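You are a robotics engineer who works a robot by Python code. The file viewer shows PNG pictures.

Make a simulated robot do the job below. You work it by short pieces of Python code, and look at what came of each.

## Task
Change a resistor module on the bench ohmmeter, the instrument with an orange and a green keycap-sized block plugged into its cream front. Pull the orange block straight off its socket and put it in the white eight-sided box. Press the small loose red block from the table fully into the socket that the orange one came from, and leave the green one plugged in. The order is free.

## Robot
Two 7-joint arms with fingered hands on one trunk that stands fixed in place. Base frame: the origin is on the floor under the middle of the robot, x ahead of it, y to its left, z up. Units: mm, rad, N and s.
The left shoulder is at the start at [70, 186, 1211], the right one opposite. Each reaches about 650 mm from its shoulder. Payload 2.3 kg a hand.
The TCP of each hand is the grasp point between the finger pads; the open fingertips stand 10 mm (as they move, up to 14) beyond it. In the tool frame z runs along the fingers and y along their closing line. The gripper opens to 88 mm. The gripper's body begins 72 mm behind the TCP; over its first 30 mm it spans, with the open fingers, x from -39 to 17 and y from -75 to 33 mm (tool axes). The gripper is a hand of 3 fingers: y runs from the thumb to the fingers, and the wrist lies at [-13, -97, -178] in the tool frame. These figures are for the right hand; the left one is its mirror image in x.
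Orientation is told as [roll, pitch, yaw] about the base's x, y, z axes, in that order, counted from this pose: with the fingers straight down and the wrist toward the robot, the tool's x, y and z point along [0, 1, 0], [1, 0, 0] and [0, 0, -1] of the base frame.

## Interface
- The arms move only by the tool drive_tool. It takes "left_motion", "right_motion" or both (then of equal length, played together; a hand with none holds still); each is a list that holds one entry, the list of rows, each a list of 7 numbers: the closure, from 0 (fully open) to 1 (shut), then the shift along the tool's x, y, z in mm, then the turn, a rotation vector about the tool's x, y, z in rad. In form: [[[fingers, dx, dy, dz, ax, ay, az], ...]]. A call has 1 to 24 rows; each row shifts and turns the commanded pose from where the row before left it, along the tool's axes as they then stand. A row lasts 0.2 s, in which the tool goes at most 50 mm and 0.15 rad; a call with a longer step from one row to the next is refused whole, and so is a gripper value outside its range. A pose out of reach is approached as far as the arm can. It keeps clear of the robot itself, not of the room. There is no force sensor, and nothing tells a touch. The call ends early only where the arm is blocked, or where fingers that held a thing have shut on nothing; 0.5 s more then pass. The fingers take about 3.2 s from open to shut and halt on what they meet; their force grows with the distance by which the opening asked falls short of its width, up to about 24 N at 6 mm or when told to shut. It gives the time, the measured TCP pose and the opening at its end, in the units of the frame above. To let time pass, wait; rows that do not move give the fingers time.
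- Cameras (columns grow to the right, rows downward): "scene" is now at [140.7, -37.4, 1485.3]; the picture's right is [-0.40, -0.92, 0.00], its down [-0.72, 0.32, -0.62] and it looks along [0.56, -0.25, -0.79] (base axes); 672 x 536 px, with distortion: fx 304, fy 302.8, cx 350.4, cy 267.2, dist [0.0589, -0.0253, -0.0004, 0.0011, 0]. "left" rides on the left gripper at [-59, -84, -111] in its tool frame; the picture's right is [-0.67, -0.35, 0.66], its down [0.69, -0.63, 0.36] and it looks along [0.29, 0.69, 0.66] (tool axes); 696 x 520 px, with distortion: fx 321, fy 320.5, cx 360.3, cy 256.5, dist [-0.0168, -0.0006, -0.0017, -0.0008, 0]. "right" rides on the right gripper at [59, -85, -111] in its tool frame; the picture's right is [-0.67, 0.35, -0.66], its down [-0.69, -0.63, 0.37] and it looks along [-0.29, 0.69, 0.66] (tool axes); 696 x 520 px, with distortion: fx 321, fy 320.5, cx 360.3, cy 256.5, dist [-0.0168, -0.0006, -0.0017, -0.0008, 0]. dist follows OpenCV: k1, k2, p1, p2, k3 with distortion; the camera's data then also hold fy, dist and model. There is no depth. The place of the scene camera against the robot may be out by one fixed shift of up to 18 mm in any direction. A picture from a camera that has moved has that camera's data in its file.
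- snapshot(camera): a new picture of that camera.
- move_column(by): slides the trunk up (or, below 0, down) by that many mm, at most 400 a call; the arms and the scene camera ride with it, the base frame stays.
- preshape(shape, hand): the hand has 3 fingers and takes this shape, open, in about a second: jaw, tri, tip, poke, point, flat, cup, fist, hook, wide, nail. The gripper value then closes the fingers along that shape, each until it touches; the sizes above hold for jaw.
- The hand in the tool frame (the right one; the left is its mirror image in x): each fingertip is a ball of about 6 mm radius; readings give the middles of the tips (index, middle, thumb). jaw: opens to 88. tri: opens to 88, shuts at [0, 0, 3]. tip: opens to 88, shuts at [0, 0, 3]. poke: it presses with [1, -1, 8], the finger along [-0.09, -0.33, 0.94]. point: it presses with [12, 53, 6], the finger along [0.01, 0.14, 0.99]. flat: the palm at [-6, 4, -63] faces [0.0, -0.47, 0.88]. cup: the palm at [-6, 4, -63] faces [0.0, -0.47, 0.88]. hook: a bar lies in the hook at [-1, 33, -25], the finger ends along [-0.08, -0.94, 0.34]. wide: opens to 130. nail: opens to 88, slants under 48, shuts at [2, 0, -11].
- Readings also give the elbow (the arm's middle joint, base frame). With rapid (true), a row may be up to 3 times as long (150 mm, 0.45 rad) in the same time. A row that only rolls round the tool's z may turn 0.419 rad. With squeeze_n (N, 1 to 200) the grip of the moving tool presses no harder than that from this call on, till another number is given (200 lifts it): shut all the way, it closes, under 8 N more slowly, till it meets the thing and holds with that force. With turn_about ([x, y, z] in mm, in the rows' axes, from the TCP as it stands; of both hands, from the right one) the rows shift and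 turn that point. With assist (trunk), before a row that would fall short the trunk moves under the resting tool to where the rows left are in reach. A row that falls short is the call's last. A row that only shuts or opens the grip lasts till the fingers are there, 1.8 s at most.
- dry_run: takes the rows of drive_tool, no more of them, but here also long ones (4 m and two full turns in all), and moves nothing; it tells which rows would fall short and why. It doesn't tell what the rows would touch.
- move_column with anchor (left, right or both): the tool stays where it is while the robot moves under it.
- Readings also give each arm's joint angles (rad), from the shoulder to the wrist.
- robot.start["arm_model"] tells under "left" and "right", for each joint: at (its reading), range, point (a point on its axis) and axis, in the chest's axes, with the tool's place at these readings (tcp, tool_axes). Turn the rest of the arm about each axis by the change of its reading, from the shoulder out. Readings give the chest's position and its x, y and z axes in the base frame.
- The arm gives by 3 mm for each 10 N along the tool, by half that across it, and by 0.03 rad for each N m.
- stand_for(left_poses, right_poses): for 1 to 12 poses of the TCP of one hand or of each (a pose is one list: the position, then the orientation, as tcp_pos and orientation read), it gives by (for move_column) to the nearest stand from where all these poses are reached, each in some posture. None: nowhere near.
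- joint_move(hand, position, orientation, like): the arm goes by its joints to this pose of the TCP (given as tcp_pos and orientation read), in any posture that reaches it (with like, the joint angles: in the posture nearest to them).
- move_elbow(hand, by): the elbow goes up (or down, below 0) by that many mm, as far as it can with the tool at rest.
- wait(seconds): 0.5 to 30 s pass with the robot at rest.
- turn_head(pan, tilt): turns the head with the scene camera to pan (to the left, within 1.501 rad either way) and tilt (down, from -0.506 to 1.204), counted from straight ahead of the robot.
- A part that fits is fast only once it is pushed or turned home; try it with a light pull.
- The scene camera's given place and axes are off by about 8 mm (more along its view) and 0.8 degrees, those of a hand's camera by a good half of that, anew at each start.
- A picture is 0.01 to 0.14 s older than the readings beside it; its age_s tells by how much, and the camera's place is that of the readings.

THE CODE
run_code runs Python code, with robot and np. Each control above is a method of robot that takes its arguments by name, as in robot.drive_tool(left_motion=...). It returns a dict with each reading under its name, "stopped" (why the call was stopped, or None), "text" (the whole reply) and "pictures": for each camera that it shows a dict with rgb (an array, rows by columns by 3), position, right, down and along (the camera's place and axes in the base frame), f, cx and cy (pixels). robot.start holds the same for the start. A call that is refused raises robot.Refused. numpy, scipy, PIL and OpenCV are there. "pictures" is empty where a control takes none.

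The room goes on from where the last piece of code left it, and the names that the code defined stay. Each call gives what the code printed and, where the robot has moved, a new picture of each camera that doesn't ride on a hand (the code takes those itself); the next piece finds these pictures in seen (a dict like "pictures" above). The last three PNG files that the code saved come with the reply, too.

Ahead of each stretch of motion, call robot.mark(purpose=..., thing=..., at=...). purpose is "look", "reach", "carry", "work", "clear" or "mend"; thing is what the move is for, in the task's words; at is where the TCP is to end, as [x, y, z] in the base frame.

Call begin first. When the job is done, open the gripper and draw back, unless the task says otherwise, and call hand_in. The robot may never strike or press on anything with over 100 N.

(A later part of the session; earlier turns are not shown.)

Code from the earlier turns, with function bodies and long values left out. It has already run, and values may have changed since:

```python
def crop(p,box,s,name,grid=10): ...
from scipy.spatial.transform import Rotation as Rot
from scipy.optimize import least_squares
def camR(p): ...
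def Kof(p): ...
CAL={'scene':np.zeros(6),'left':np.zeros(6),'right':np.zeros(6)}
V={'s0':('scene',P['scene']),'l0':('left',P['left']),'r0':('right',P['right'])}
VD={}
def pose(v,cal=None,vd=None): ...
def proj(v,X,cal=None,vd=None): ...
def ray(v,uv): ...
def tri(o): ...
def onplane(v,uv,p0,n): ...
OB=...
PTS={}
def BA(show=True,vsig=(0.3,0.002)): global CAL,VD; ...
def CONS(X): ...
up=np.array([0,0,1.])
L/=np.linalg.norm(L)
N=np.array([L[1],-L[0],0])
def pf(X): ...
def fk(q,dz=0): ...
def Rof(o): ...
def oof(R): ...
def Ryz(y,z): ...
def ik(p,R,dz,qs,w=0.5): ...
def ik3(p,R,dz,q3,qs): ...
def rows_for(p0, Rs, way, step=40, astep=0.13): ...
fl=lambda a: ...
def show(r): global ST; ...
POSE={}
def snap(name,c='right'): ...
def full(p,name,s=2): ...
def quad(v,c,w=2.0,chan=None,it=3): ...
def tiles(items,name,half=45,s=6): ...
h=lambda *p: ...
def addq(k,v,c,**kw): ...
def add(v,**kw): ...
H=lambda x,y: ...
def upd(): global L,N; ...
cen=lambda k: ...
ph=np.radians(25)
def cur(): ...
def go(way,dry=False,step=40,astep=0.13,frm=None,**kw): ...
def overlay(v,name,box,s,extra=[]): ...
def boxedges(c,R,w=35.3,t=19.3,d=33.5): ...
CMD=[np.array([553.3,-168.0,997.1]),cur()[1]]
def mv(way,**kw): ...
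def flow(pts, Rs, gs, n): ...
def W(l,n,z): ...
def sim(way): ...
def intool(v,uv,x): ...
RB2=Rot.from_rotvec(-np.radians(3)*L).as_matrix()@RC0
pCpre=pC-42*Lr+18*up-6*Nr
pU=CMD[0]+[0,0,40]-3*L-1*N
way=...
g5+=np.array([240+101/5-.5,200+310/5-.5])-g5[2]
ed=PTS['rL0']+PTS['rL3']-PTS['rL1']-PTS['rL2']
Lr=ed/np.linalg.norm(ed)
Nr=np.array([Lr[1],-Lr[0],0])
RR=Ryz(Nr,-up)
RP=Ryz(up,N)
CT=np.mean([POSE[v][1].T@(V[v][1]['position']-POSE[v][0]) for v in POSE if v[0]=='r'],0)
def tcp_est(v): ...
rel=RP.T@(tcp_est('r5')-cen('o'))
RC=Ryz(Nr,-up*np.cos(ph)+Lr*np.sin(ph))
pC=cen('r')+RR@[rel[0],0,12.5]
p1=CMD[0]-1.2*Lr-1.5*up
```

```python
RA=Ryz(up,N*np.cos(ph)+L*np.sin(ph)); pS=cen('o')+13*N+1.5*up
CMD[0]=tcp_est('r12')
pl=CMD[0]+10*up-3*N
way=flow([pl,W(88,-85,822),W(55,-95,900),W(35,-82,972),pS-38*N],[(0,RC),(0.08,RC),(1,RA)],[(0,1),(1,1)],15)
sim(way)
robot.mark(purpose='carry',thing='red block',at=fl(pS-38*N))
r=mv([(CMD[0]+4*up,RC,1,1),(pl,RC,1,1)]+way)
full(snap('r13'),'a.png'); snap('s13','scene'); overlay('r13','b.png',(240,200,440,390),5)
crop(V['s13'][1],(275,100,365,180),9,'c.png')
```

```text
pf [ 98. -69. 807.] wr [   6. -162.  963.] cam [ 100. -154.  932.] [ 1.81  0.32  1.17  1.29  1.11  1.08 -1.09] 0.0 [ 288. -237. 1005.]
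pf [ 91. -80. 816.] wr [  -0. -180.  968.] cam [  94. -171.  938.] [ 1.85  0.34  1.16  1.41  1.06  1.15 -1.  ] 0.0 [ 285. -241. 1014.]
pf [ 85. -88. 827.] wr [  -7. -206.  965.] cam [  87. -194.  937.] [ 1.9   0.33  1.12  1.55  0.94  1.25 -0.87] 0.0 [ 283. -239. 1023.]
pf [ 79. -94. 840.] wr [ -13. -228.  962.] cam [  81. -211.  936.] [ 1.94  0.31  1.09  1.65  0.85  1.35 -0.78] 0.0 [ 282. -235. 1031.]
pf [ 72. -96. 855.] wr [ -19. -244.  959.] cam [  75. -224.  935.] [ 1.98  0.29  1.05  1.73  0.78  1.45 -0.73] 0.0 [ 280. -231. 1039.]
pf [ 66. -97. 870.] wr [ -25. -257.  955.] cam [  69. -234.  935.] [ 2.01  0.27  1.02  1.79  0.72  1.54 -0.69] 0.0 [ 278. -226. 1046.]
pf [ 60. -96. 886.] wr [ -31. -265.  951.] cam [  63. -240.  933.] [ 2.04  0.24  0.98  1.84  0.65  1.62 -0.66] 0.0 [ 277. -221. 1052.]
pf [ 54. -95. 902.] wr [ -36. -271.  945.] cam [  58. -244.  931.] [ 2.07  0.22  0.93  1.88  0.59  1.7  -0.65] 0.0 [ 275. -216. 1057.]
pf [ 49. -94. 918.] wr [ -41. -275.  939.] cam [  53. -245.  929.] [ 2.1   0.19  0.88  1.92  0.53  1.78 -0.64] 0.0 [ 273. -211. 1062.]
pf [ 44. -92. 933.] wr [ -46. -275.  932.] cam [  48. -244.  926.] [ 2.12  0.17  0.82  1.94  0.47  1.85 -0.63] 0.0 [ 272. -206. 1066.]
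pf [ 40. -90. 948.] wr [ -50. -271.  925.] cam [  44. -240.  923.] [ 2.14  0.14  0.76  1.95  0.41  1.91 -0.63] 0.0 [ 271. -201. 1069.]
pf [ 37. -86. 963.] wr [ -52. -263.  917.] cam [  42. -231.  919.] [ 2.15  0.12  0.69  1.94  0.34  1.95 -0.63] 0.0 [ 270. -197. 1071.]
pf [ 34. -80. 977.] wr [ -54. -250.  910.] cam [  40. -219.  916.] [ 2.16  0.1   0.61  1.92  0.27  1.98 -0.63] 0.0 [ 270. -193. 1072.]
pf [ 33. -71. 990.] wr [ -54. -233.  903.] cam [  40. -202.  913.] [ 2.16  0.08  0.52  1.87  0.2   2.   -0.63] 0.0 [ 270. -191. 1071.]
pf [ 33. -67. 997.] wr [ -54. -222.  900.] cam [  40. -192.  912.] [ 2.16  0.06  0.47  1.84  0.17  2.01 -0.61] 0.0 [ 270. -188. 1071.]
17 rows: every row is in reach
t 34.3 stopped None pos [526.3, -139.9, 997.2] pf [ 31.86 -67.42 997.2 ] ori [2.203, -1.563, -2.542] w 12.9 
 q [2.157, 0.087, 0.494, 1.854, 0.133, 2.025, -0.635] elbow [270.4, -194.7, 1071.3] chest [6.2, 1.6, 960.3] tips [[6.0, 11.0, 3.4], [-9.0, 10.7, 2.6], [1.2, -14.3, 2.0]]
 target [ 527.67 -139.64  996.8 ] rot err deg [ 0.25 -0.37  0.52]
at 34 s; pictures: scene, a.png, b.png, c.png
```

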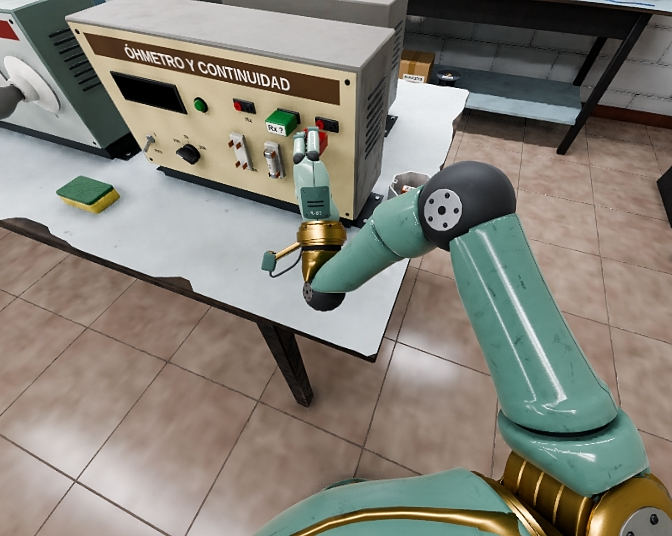

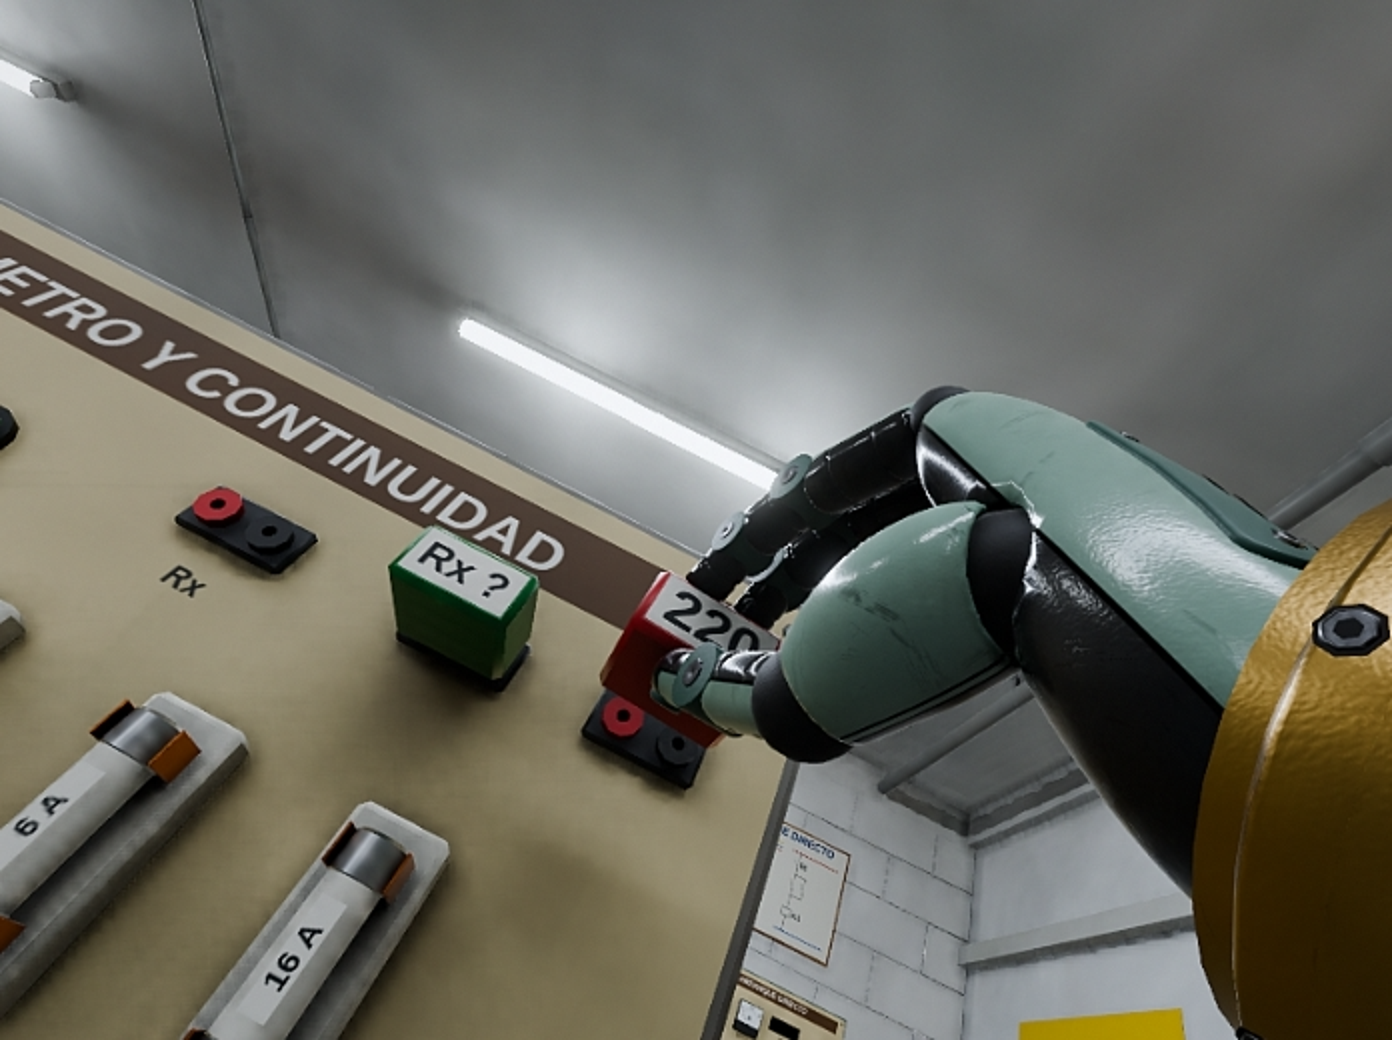

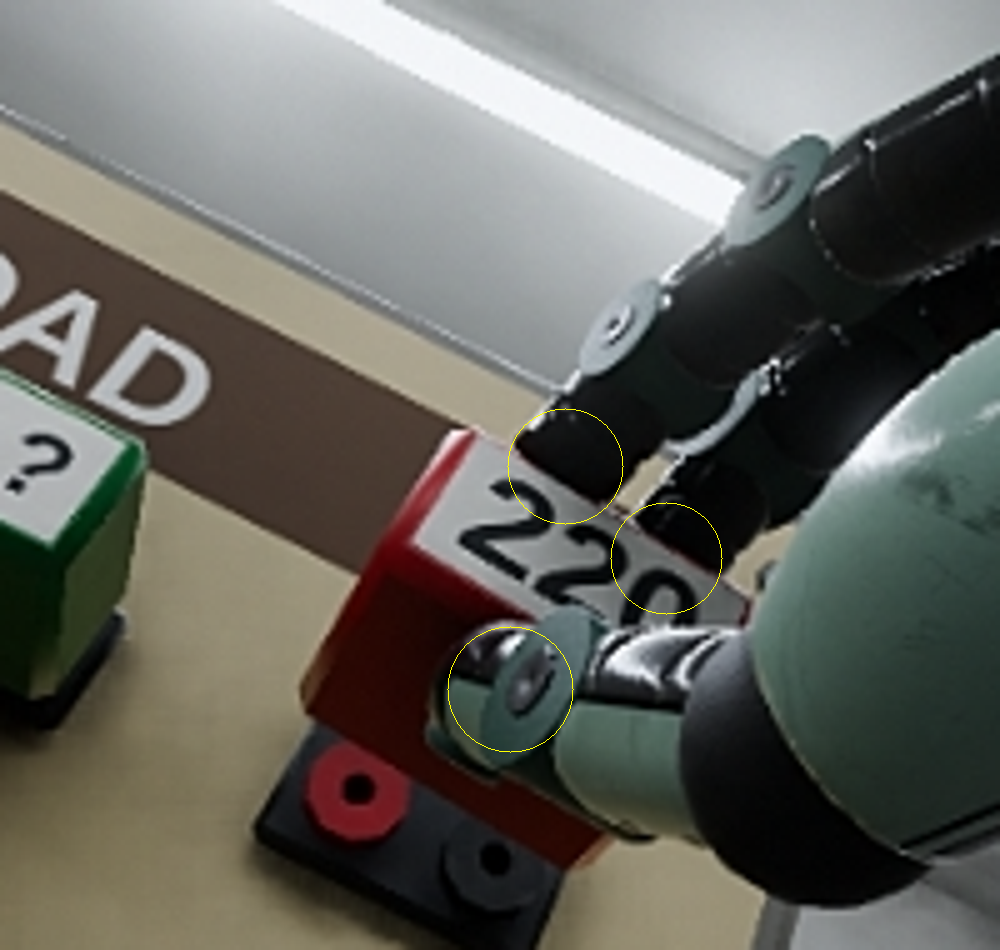

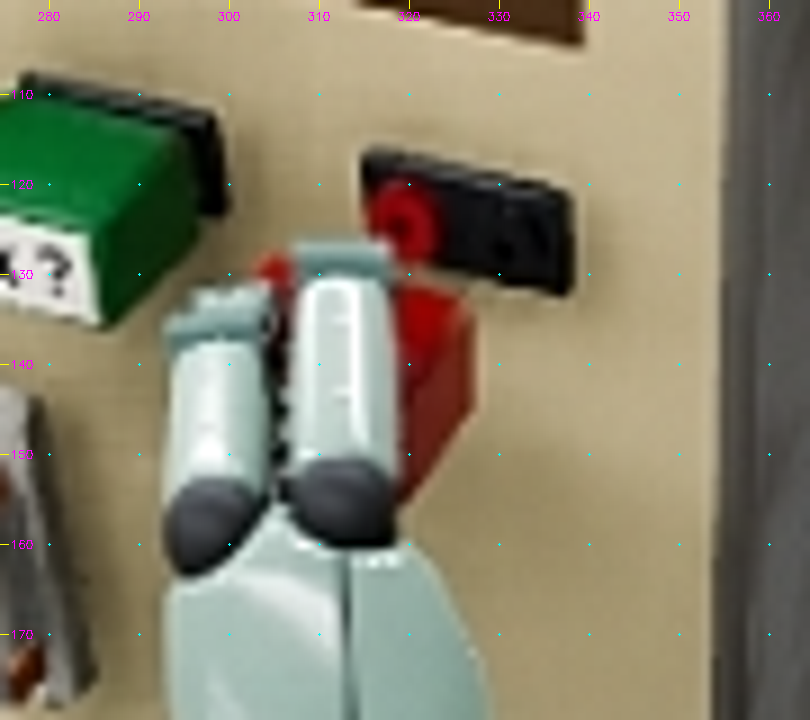

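```python
add('r13',jack=H(217.5,505),jR=(240+358/5-.5,200+789/5-.5),jB=(240+495/5-.5,200+860/5-.5))
add('s13',jR=(319.1,124.9),jB=(330.3,127.2))
addq('g','r13',h((436,526),(529,574),(499,616),(399,563)))
addq('g','s13',[OB[f'gL{i}']['s2'] for i in range(4)],w=1.2)
BA(False,vsig=(0.6,0.002)); upd(); print(VD['r13'],VD['s13'])
crop(V['r13'][1],(290,275,400,385),10,'a.png',10)
crop(V['r10'][1],(230,235,330,335),10,'b.png',10)
crop(V['r12'][1],(295,265,405,375),10,'c.png',10)
```

```text
yaw -44.95501323095727
o [ 545.38 -157.25  995.08] [ 33.03 -41.63 995.08] [array([  48.57,  -41.68, 1002.77]), array([  17.5 ,  -42.04, 1002.96]), array([ 17.33, -41.42, 987.34]), array([ 48.73, -41.38, 987.27])]
g [ 591.48 -111.34  994.95] [ 98.09 -41.44 994.95] [array([ 113.52,  -41.44, 1002.64]), array([  82.27,  -42.22, 1002.51]), array([ 82.59, -41.18, 987.24]), array([113.98, -40.94, 987.4 ])]
r [579.37 -97.2  804.85] [ 99.54 -60.01 804.85] [array([115.58, -53.  , 804.43]), array([ 84.38, -51.63, 804.83]), array([ 83.53, -66.96, 805.09]), array([114.66, -68.46, 805.06])]
[ 0.13  0.58  0.82 -0.    0.    0.  ] [ 0.01 -0.03 -0.08  0.   -0.    0.  ]
at 34 s; pictures: a.png, b.png, c.png
```

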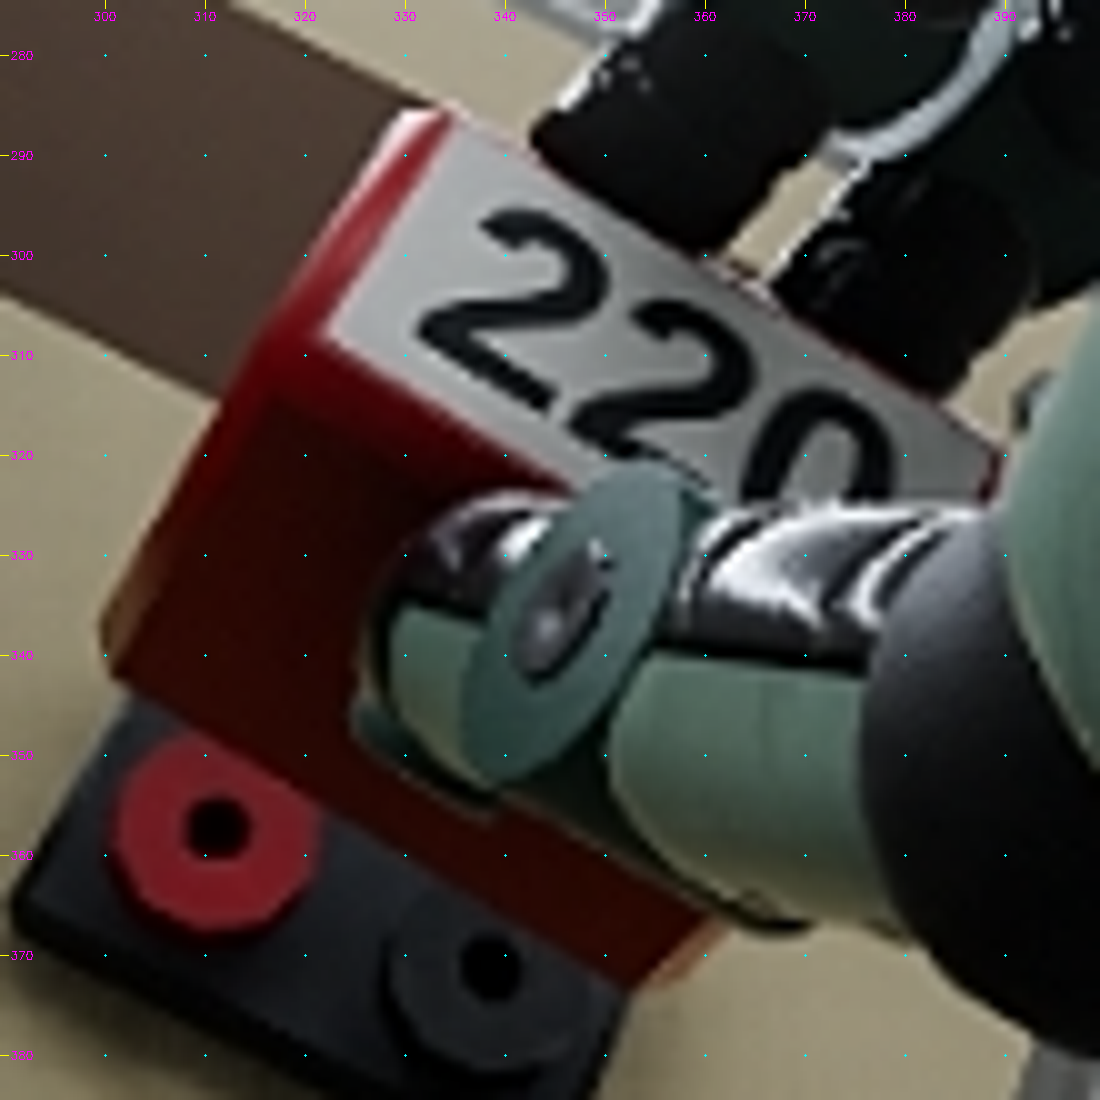

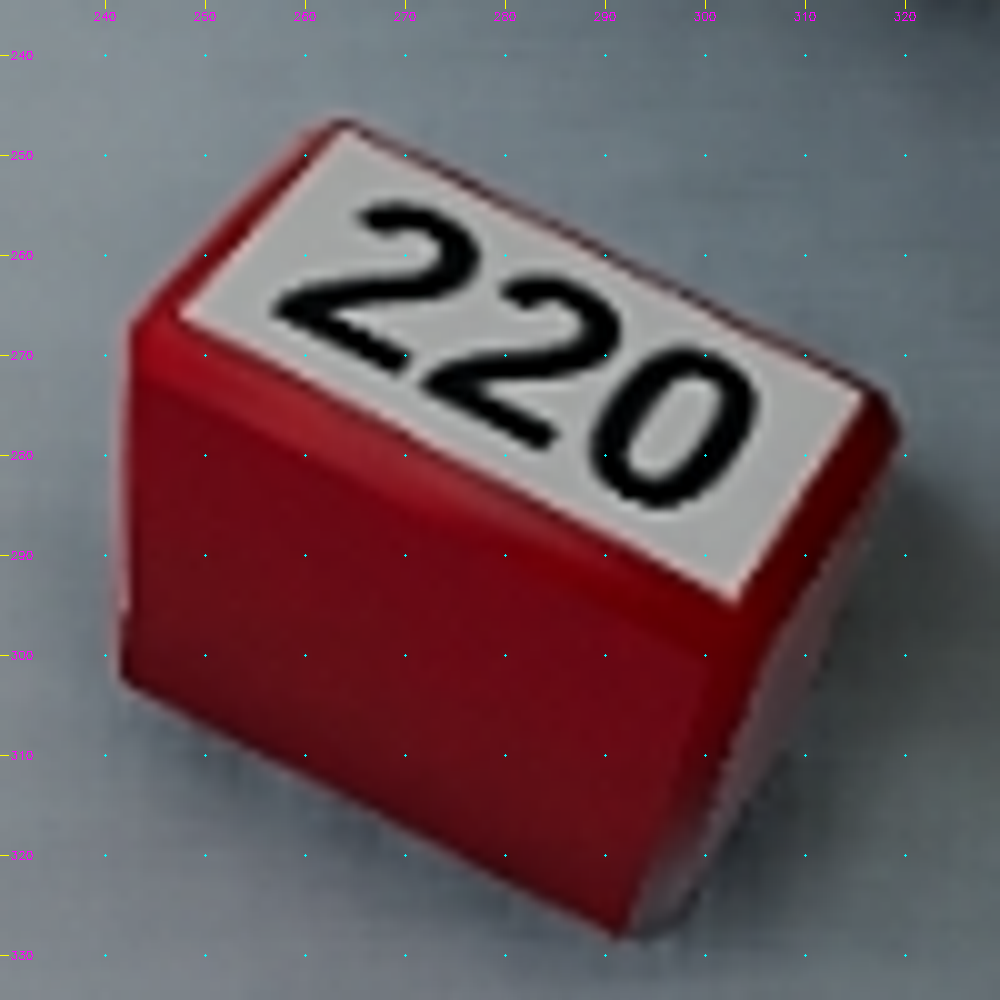

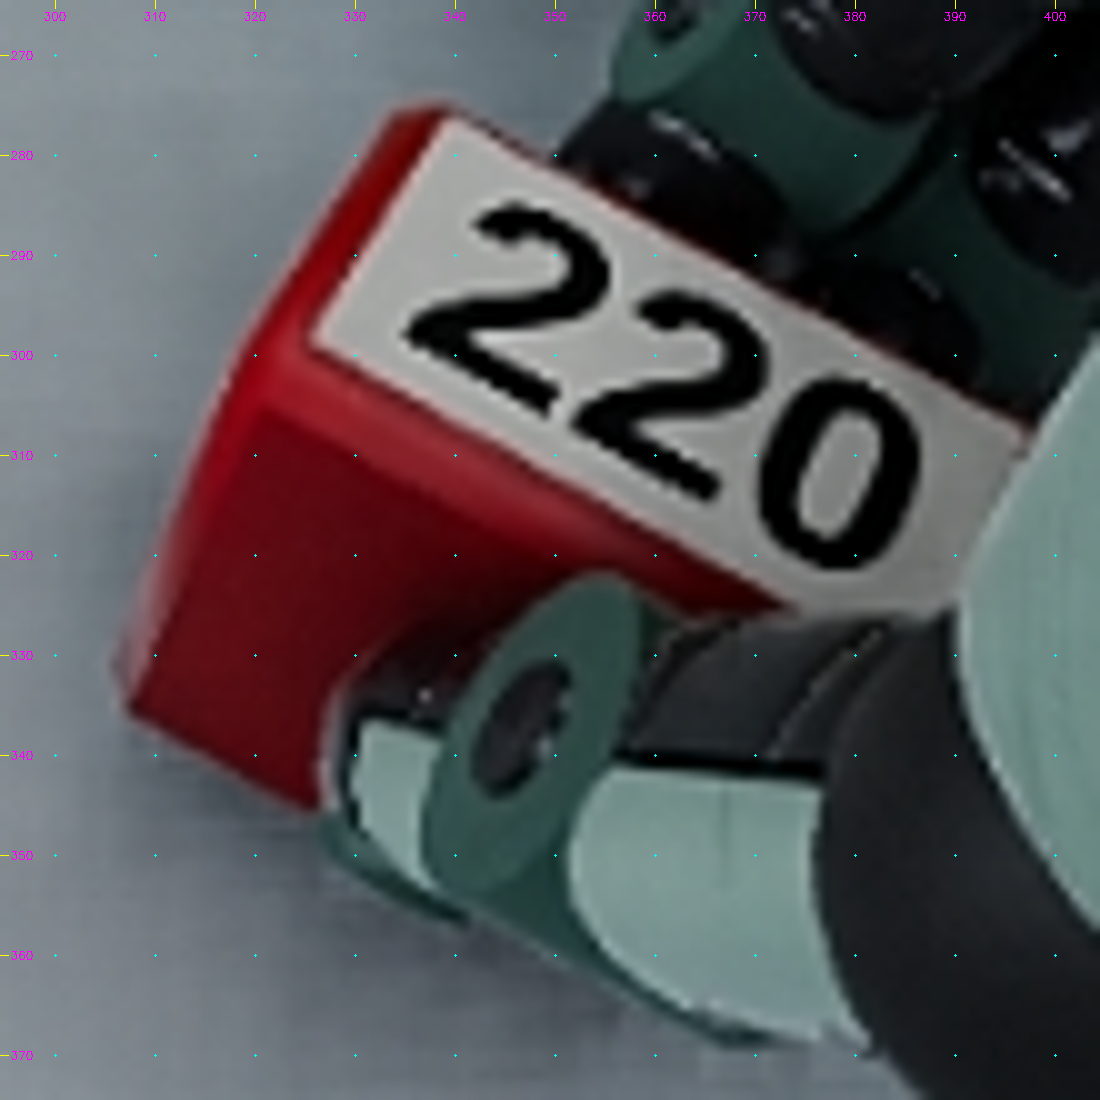

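```python
ed=PTS['rL0']+PTS['rL3']-PTS['rL1']-PTS['rL2']; ed[2]=0; Lr=ed/np.linalg.norm(ed); Nr=np.array([Lr[1],-Lr[0],0]); RR=Ryz(Nr,-up); RP=Ryz(up,N)
M={'L0':[15.6,7.7,0],'L1':[-15.6,7.7,0],'L2':[-15.6,-7.7,0],'L3':[15.6,-7.7,0]}
for t in(9,9.5,10):
    print(t,[RR.T@(onplane('r10',uv,cen('r')-t*Nr,Nr)-cen('r')) for uv in[(241.8,302.5),(291.6,328.3)]])
print('tri F1',RR.T@(tri({'r10':(291.6,328.3),'r2':H(8,790)})-cen('r')))
for n,uv in[('F0',(241.8,302.5)),('F1',(291.6,328.3))]: M[n]=RR.T@(onplane('r10',uv,cen('r')-9.5*Nr,Nr)-cen('r'))
for n,uv in[('T0',(256.7,266)),('T1',(269,272.3)),('T2',(271.5,273.5))]: M[n]=RR.T@(onplane('r10',uv,cen('r'),up)-cen('r'))
def fitblk(v,obs,c0,R0_,extra=None):
    X=np.array([M[n] for n in obs],float);U=np.array(list(obs.values()))
    def f(x):
        R=R0_@Rot.from_rotvec(x[3:]).as_matrix(); c=c0+R0_@x[:3]; r=(proj(v,c+X@R.T)-U).ravel()
        return r if extra is None else np.r_[r,extra(c,R)]
    s=least_squares(f,np.zeros(6),x_scale=[1,1,1,.01,.01,.01]); sd=0.35*np.sqrt(np.diag(np.linalg.inv(s.jac.T@s.jac)))
    R=R0_@Rot.from_rotvec(s.x[3:]).as_matrix(); c=c0+R0_@s.x[:3]
    print(v,'label off',s.x[:3],'rot',np.degrees(s.x[3:]),'foot off',R0_.T@(c+R@[0,0,34]-c0)-[0,0,34],'sd',sd[:3],np.degrees(sd[3:]),'rms',s.fun.std().round(2),'\n   tcp in block',R.T@(tcp_est(v)-c))
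    return c,R
fitblk('r12',dict(L0=(339.6,276.2),L3=(325.6,298.7),F0=(307.3,335.4),T0=(334.7,298.1),T1=(349,306),T2=(351.5,307.2)),cen('r'),RR)
cb,Rb=fitblk('r13',dict(L0=(335.4,286.6),L1=(388.8,320.2),L3=(322,308.2),F0=(301,342.3),F1=(352.5,373.4),T0=(330.9,307.7),T1=(344,316),T2=(346.5,317.4)),cen('o'),RP)
overlay('r13','a.png',(280,265,410,395),8,boxedges(cb,Rb,34.5,19,34)); overlay('s13','b.png',(285,110,345,170),14,boxedges(cb,Rb,34.5,19,34))
```

```text
9 [array([16.29, -9.  , 33.89]), array([-15.78,  -9.  ,  33.64])]
9.5 [array([15.99, -9.5 , 32.91]), array([-15.89,  -9.5 ,  32.67])]
10 [array([ 15.69, -10.  ,  31.93]), array([-16.01, -10.  ,  31.69])]
tri F1 [-16.43  -7.73  33.41]
r12 label off [ 1.77 -0.78  2.02] rot [1.76 0.76 1.37] foot off [ 2.23 -1.82  2.  ] sd [0.08 0.77 1.08] [0.51 0.38 0.65] rms 0.22 
   tcp in block [-0.32  1.2  10.47]
r13 label off [ -1.31   0.94 -26.75] rot [3.57 4.15 2.84] foot off [  1.2   -1.11 -26.9 ] sd [0.07 0.42 0.63] [0.38 0.29 0.36] rms 0.27 
   tcp in block [0.01 0.72 0.99]
at 34 s; pictures: a.png, b.png
```

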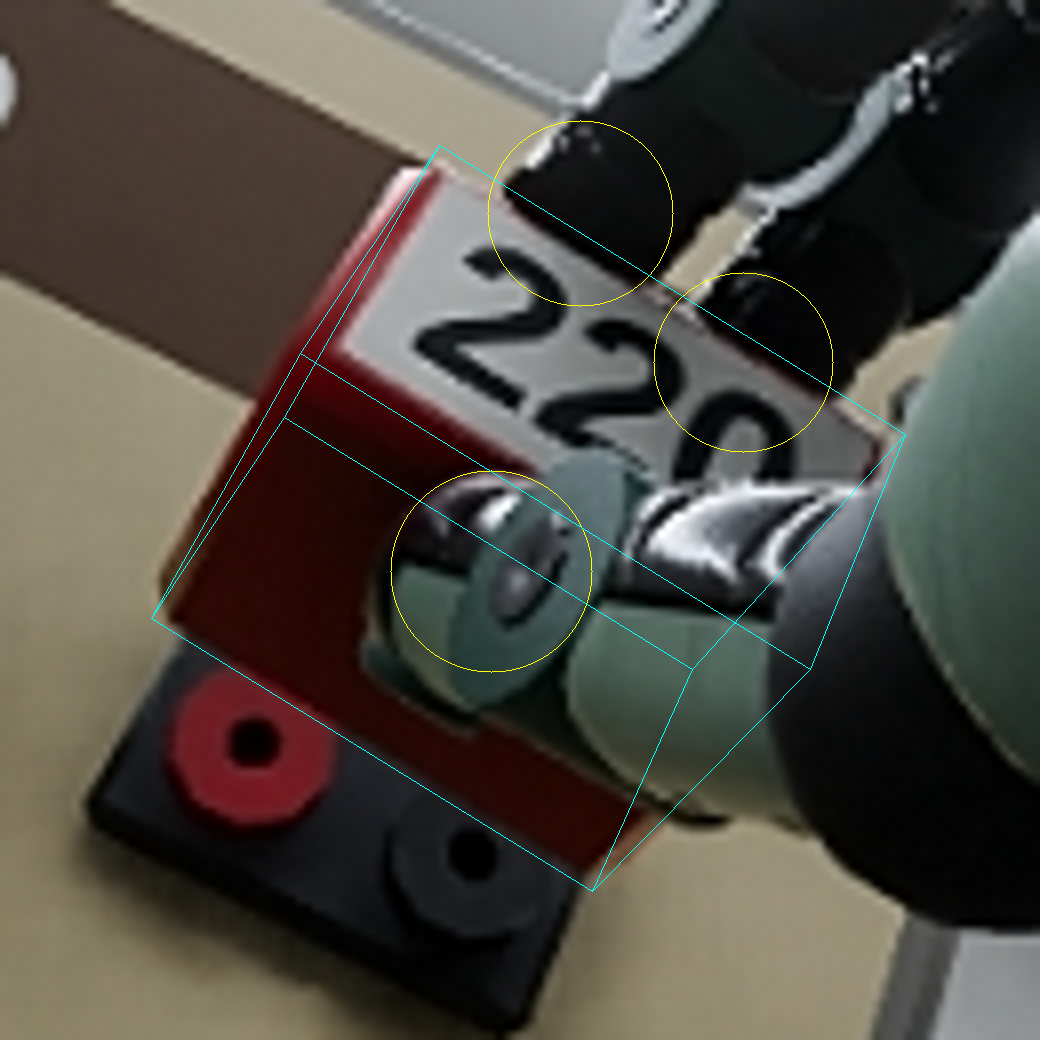

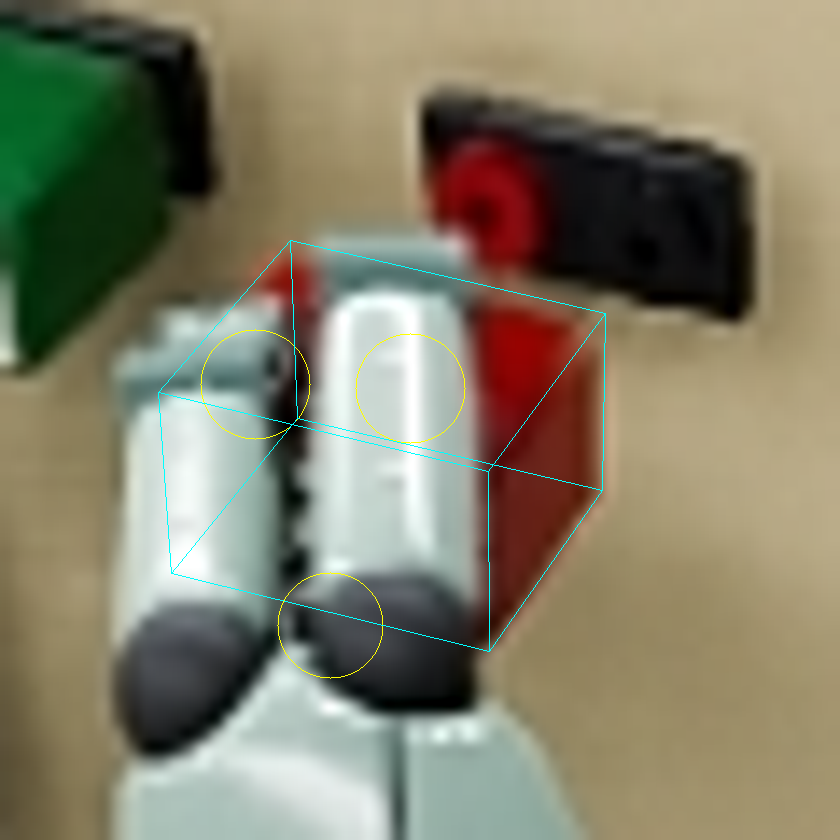

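```python
p,R=tcp_est('r13'),cur()[1]
foot=cb+Rb@[0,0,34]; ft=R.T@(foot-p); Rbt=R.T@Rb
jc=(PTS['jR']+PTS['jB'])/2; print('jacks rel orange',RP.T@(jc-cen('o')),pf(PTS['jR']),pf(PTS['jB']))
seat=cen('o')+34*N+0.5*L*(L@(jc-cen('o')))+0.5*up*(jc-cen('o'))[2]-0.2*up
corr=RP@np.radians([-2.8,-3.7,-2.3])
way=[]
for d,f in[(-14,.35),(-5,.75),(0,1),(2,1),(4,1)]:
    Rt=Rot.from_rotvec(corr*f).as_matrix()@R; way.append((seat+d*N-Rt@ft,Rt,1,1))
CMD[0],CMD[1]=p,R
sim(way); mv(way,dry=True)
snap('r14'); print(np.abs(V['r14'][1]['rgb'][280:380,295:395].astype(float)-V['r13'][1]['rgb'][280:380,295:395]).mean())
crop(V['r14'][1],(290,275,400,385),10,'a.png',10)
```

```text
jacks rel orange [ 0.21 -0.4  35.12] [ 42.73  -6.66 994.65] [ 23.75  -6.36 994.71]
pf [ 31. -55. 997.] wr [ -54. -210.  898.] cam [  39. -178.  909.] [ 2.14  0.09  0.46  1.8   0.12  1.99 -0.64] 0.0 [ 273. -196. 1066.]
pf [ 32. -46. 996.] wr [ -51. -201.  895.] cam [  42. -167.  906.] [ 2.12  0.09  0.44  1.75  0.12  1.97 -0.65] 0.0 [ 275. -195. 1062.]
pf [ 33. -41. 996.] wr [ -49. -196.  894.] cam [  43. -161.  904.] [ 2.11  0.09  0.43  1.72  0.12  1.95 -0.66] 0.0 [ 276. -195. 1060.]
pf [ 33. -39. 996.] wr [ -49. -194.  894.] cam [  43. -159.  904.] [ 2.11  0.09  0.43  1.72  0.12  1.95 -0.66] 0.0 [ 276. -195. 1060.]
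pf [ 33. -37. 996.] wr [ -49. -192.  894.] cam [  43. -157.  904.] [ 2.11  0.09  0.42  1.71  0.11  1.94 -0.66] 0.0 [ 276. -196. 1059.]
5 rows: every row is in reach
6.7294
at 34 s; pictures: scene, a.png
```

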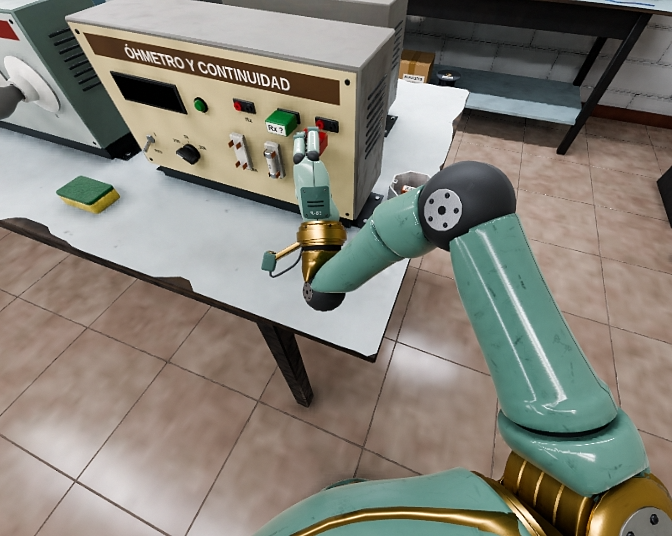

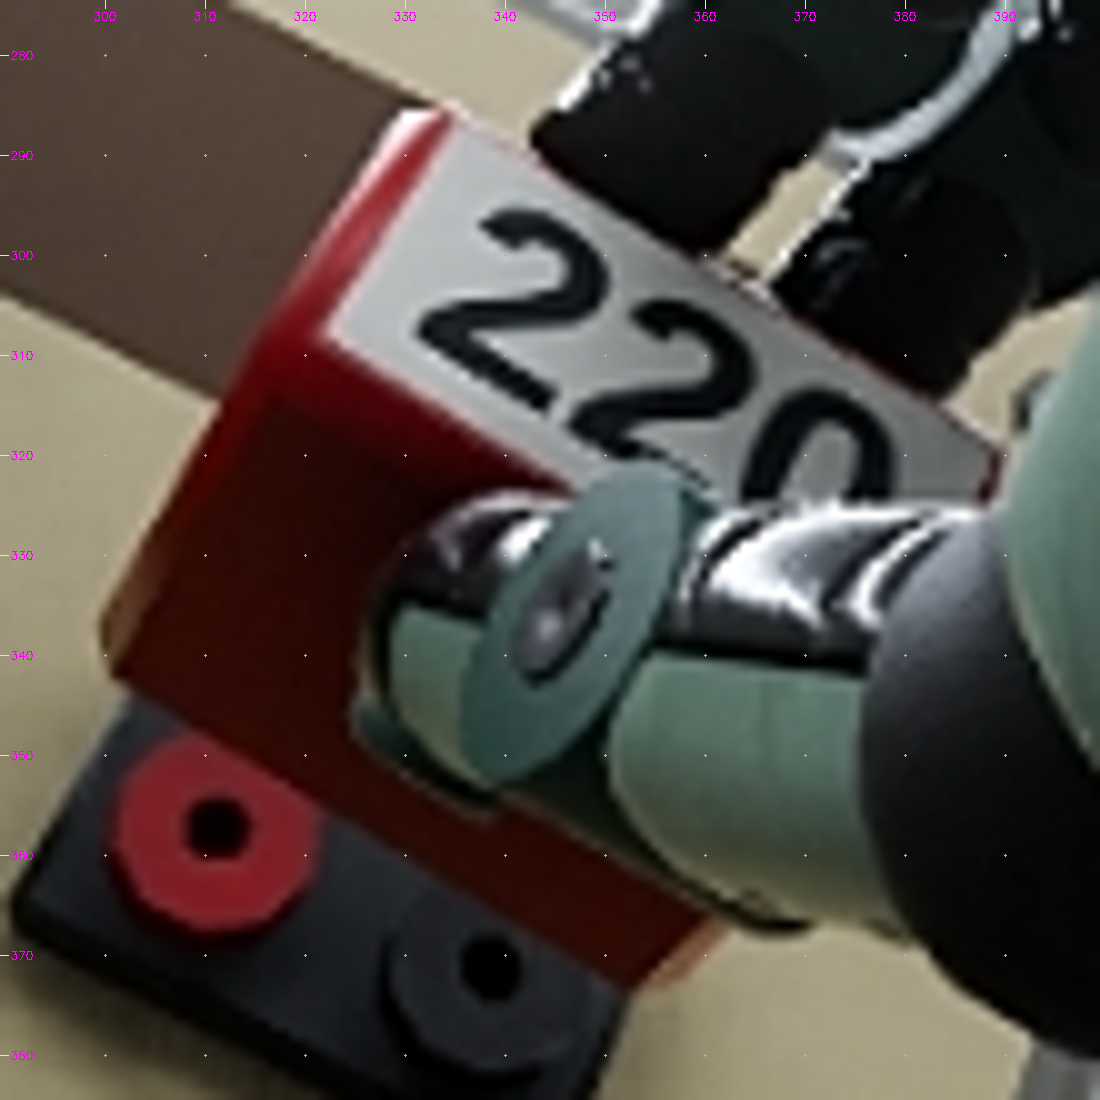

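```python
CMD[0]=0.5*(p+np.array([527.67,-139.64,996.8])); CMD[1]=Rot.from_rotvec(-0.5*np.radians([.25,-.37,.52])).as_matrix()@R
robot.mark(purpose='work',thing='red block',at=fl(way[-1][0]))
r=mv(way,squeeze_n=10)
full(snap('r15'),'a.png'); snap('s15','scene'); overlay('r15','b.png',(280,255,420,395),8,boxedges(cen('o'),RP,34.5,19,34))
overlay('s15','c.png',(290,95,350,155),14,boxedges(cen('o'),RP,34.5,19,34))
```

```text
5 rows: every row is in reach
t 35.5 stopped None pos [547.9, -158.4, 995.8] pf [ 34.   -39.04 995.8 ] ori [-2.196, -1.512, 1.792] w 14.2 
 q [2.115, 0.091, 0.422, 1.717, 0.117, 1.948, -0.656] elbow [278.7, -195.0, 1059.4] chest [2.9, 3.3, 961.4] tips [[5.9, 12.4, 2.3], [-9.0, 10.7, 2.6], [2.7, -15.8, 3.2]]
 target [ 548.82 -160.9   995.84] rot err deg [ 0.1  -0.12 -0.03]
at 36 s; pictures: scene, a.png, b.png, c.png
```

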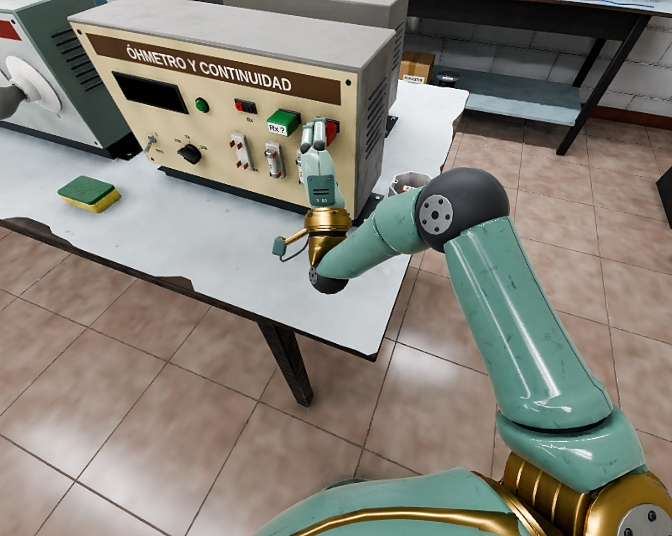

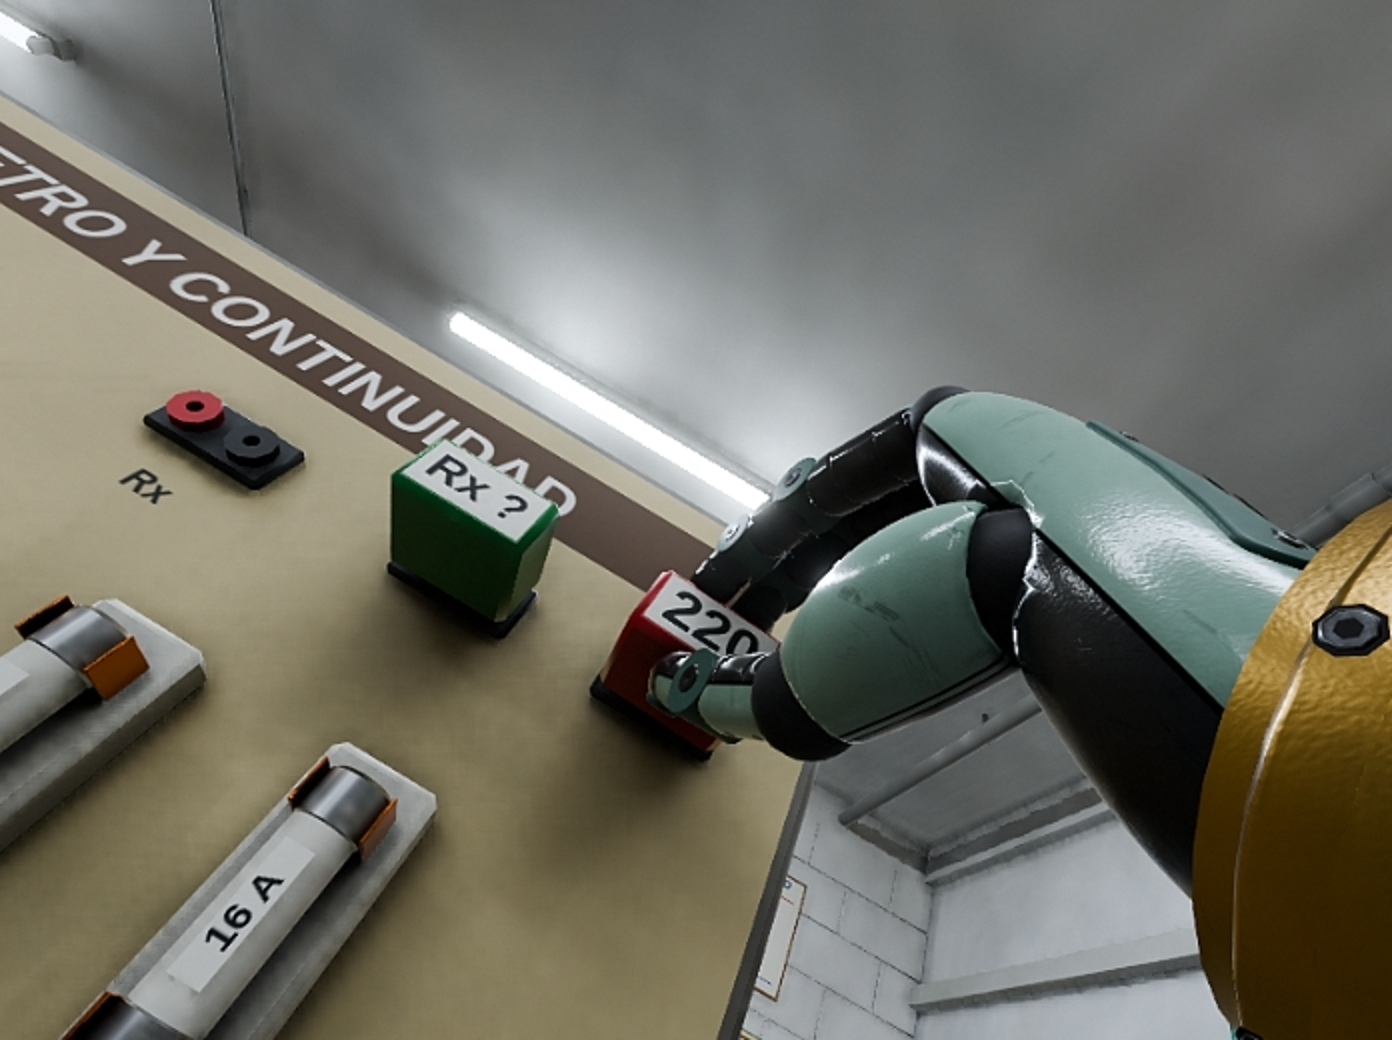

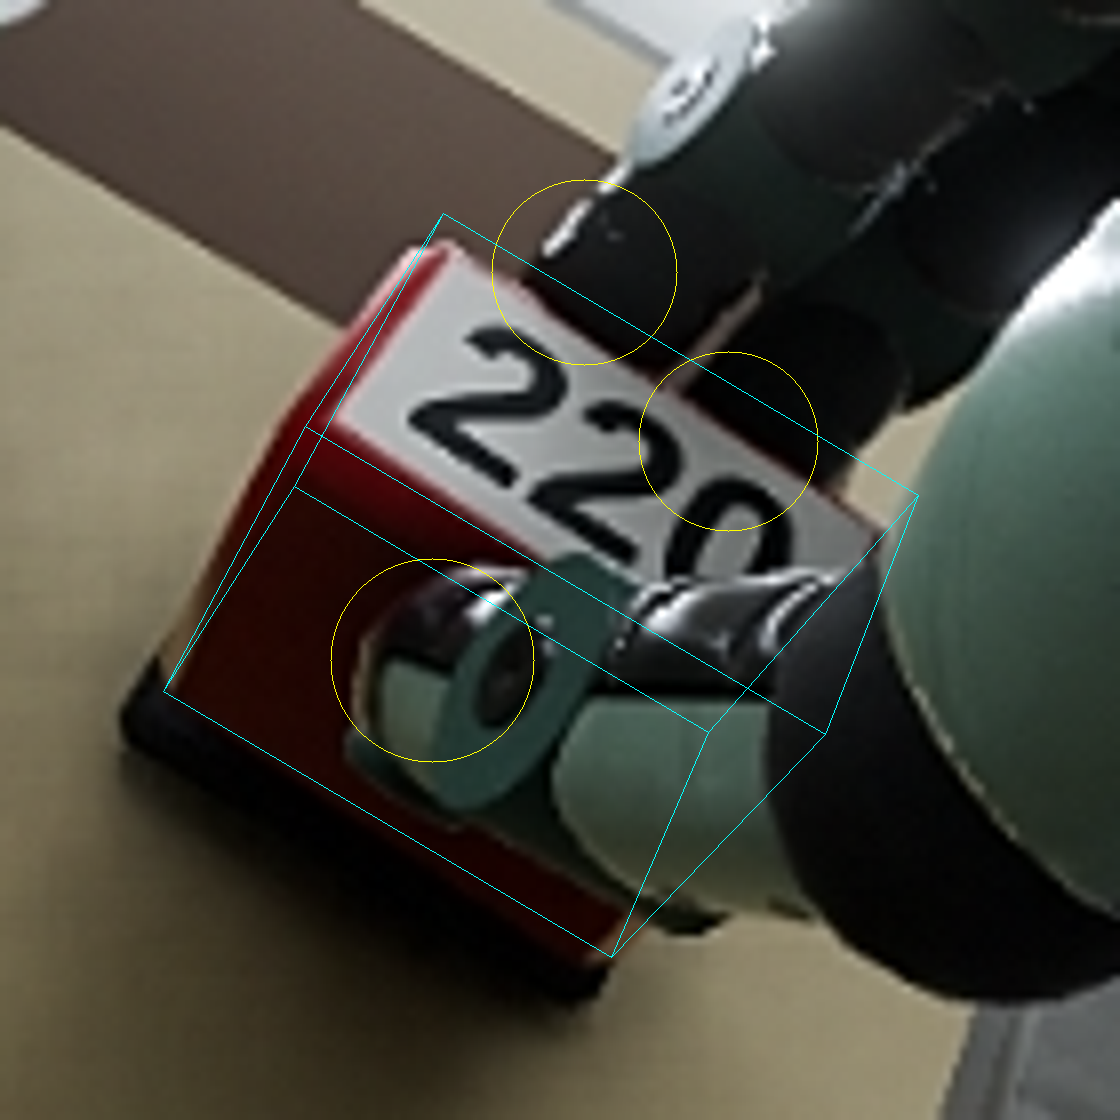

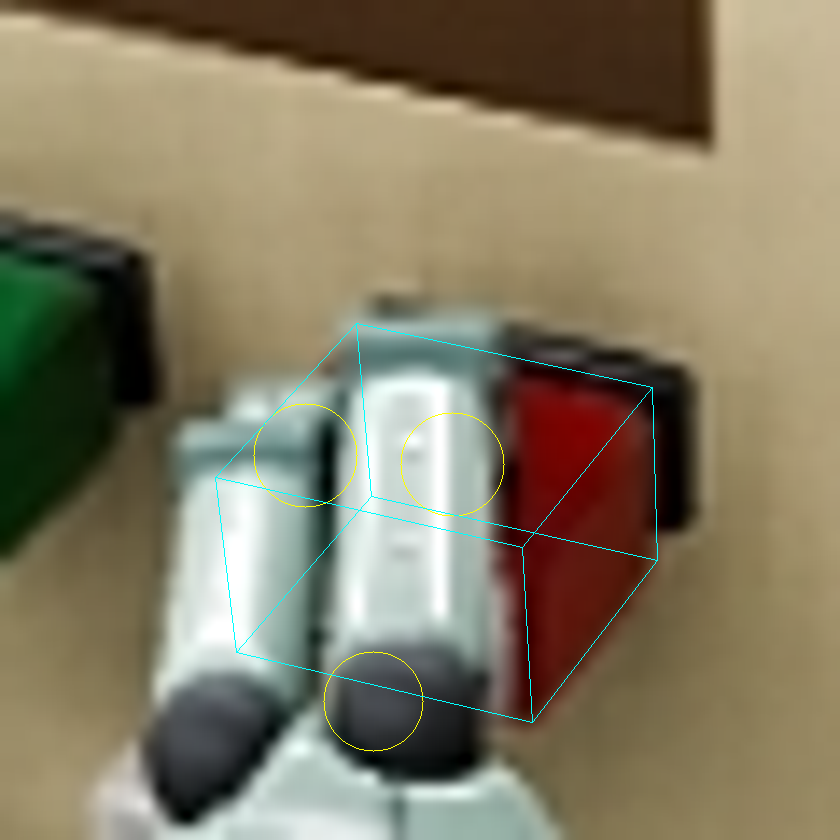

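```python
z8=lambda x,y:(280+x/8-.5,255+y/8-.5)
add('r15',jack=H(194.5,406.5))
it=[addq('g','r15',h((441,438),(550,502),(517,542),(402,471)))]; tiles(it,'a.png',50,7)
BA(False,vsig=(0.6,0.002)); upd(); print(VD['r15'][:3],np.degrees(VD['r15'][3:])); RP=Ryz(up,N)
cb,Rb=fitblk('r15',dict(L0=z8(456,250),L1=z8(878,532),L3=z8(333,414),F0=z8(173,693),F1=z8(578,963),T0=z8(405,417),T1=z8(509,490),T2=z8(526,501)),cen('o'),RP)
overlay('r15','b.png',(280,255,420,395),8,boxedges(cen('o'),RP,34.5,19,34))
crop(V['r4'][1],(290,260,410,360),9,'c.png',10)
```

```text
yaw -44.94164060951585
o [ 545.39 -157.42  995.07] [ 33.04 -41.63 995.07] [array([  48.58,  -41.67, 1002.75]), array([  17.5 ,  -42.04, 1002.95]), array([ 17.33, -41.42, 987.32]), array([ 48.74, -41.38, 987.25])]
g [ 591.5  -111.5   994.93] [ 98.11 -41.43 994.93] [array([ 113.46,  -41.58, 1002.64]), array([  82.37,  -41.99, 1002.46]), array([ 82.58, -41.2 , 987.23]), array([114.02, -40.93, 987.38])]
r [579.32 -97.35 804.82] [ 99.52 -60.05 804.82] [array([115.57, -53.03, 804.4 ]), array([ 84.36, -51.66, 804.79]), array([ 83.52, -66.99, 805.06]), array([114.65, -68.49, 805.03])]
[ 0.41 -0.18  0.05] [ 0.02  0.04 -0.05]
r15 label off [-0.11 -0.73 -0.26] rot [ 0.13 -0.39  3.91] foot off [-0.34 -0.82 -0.26] sd [0.07 0.44 0.59] [0.37 0.29 0.37] rms 0.22 
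   tcp in block [-0.39  1.84  2.48]
at 36 s; pictures: a.png, b.png, c.png
```

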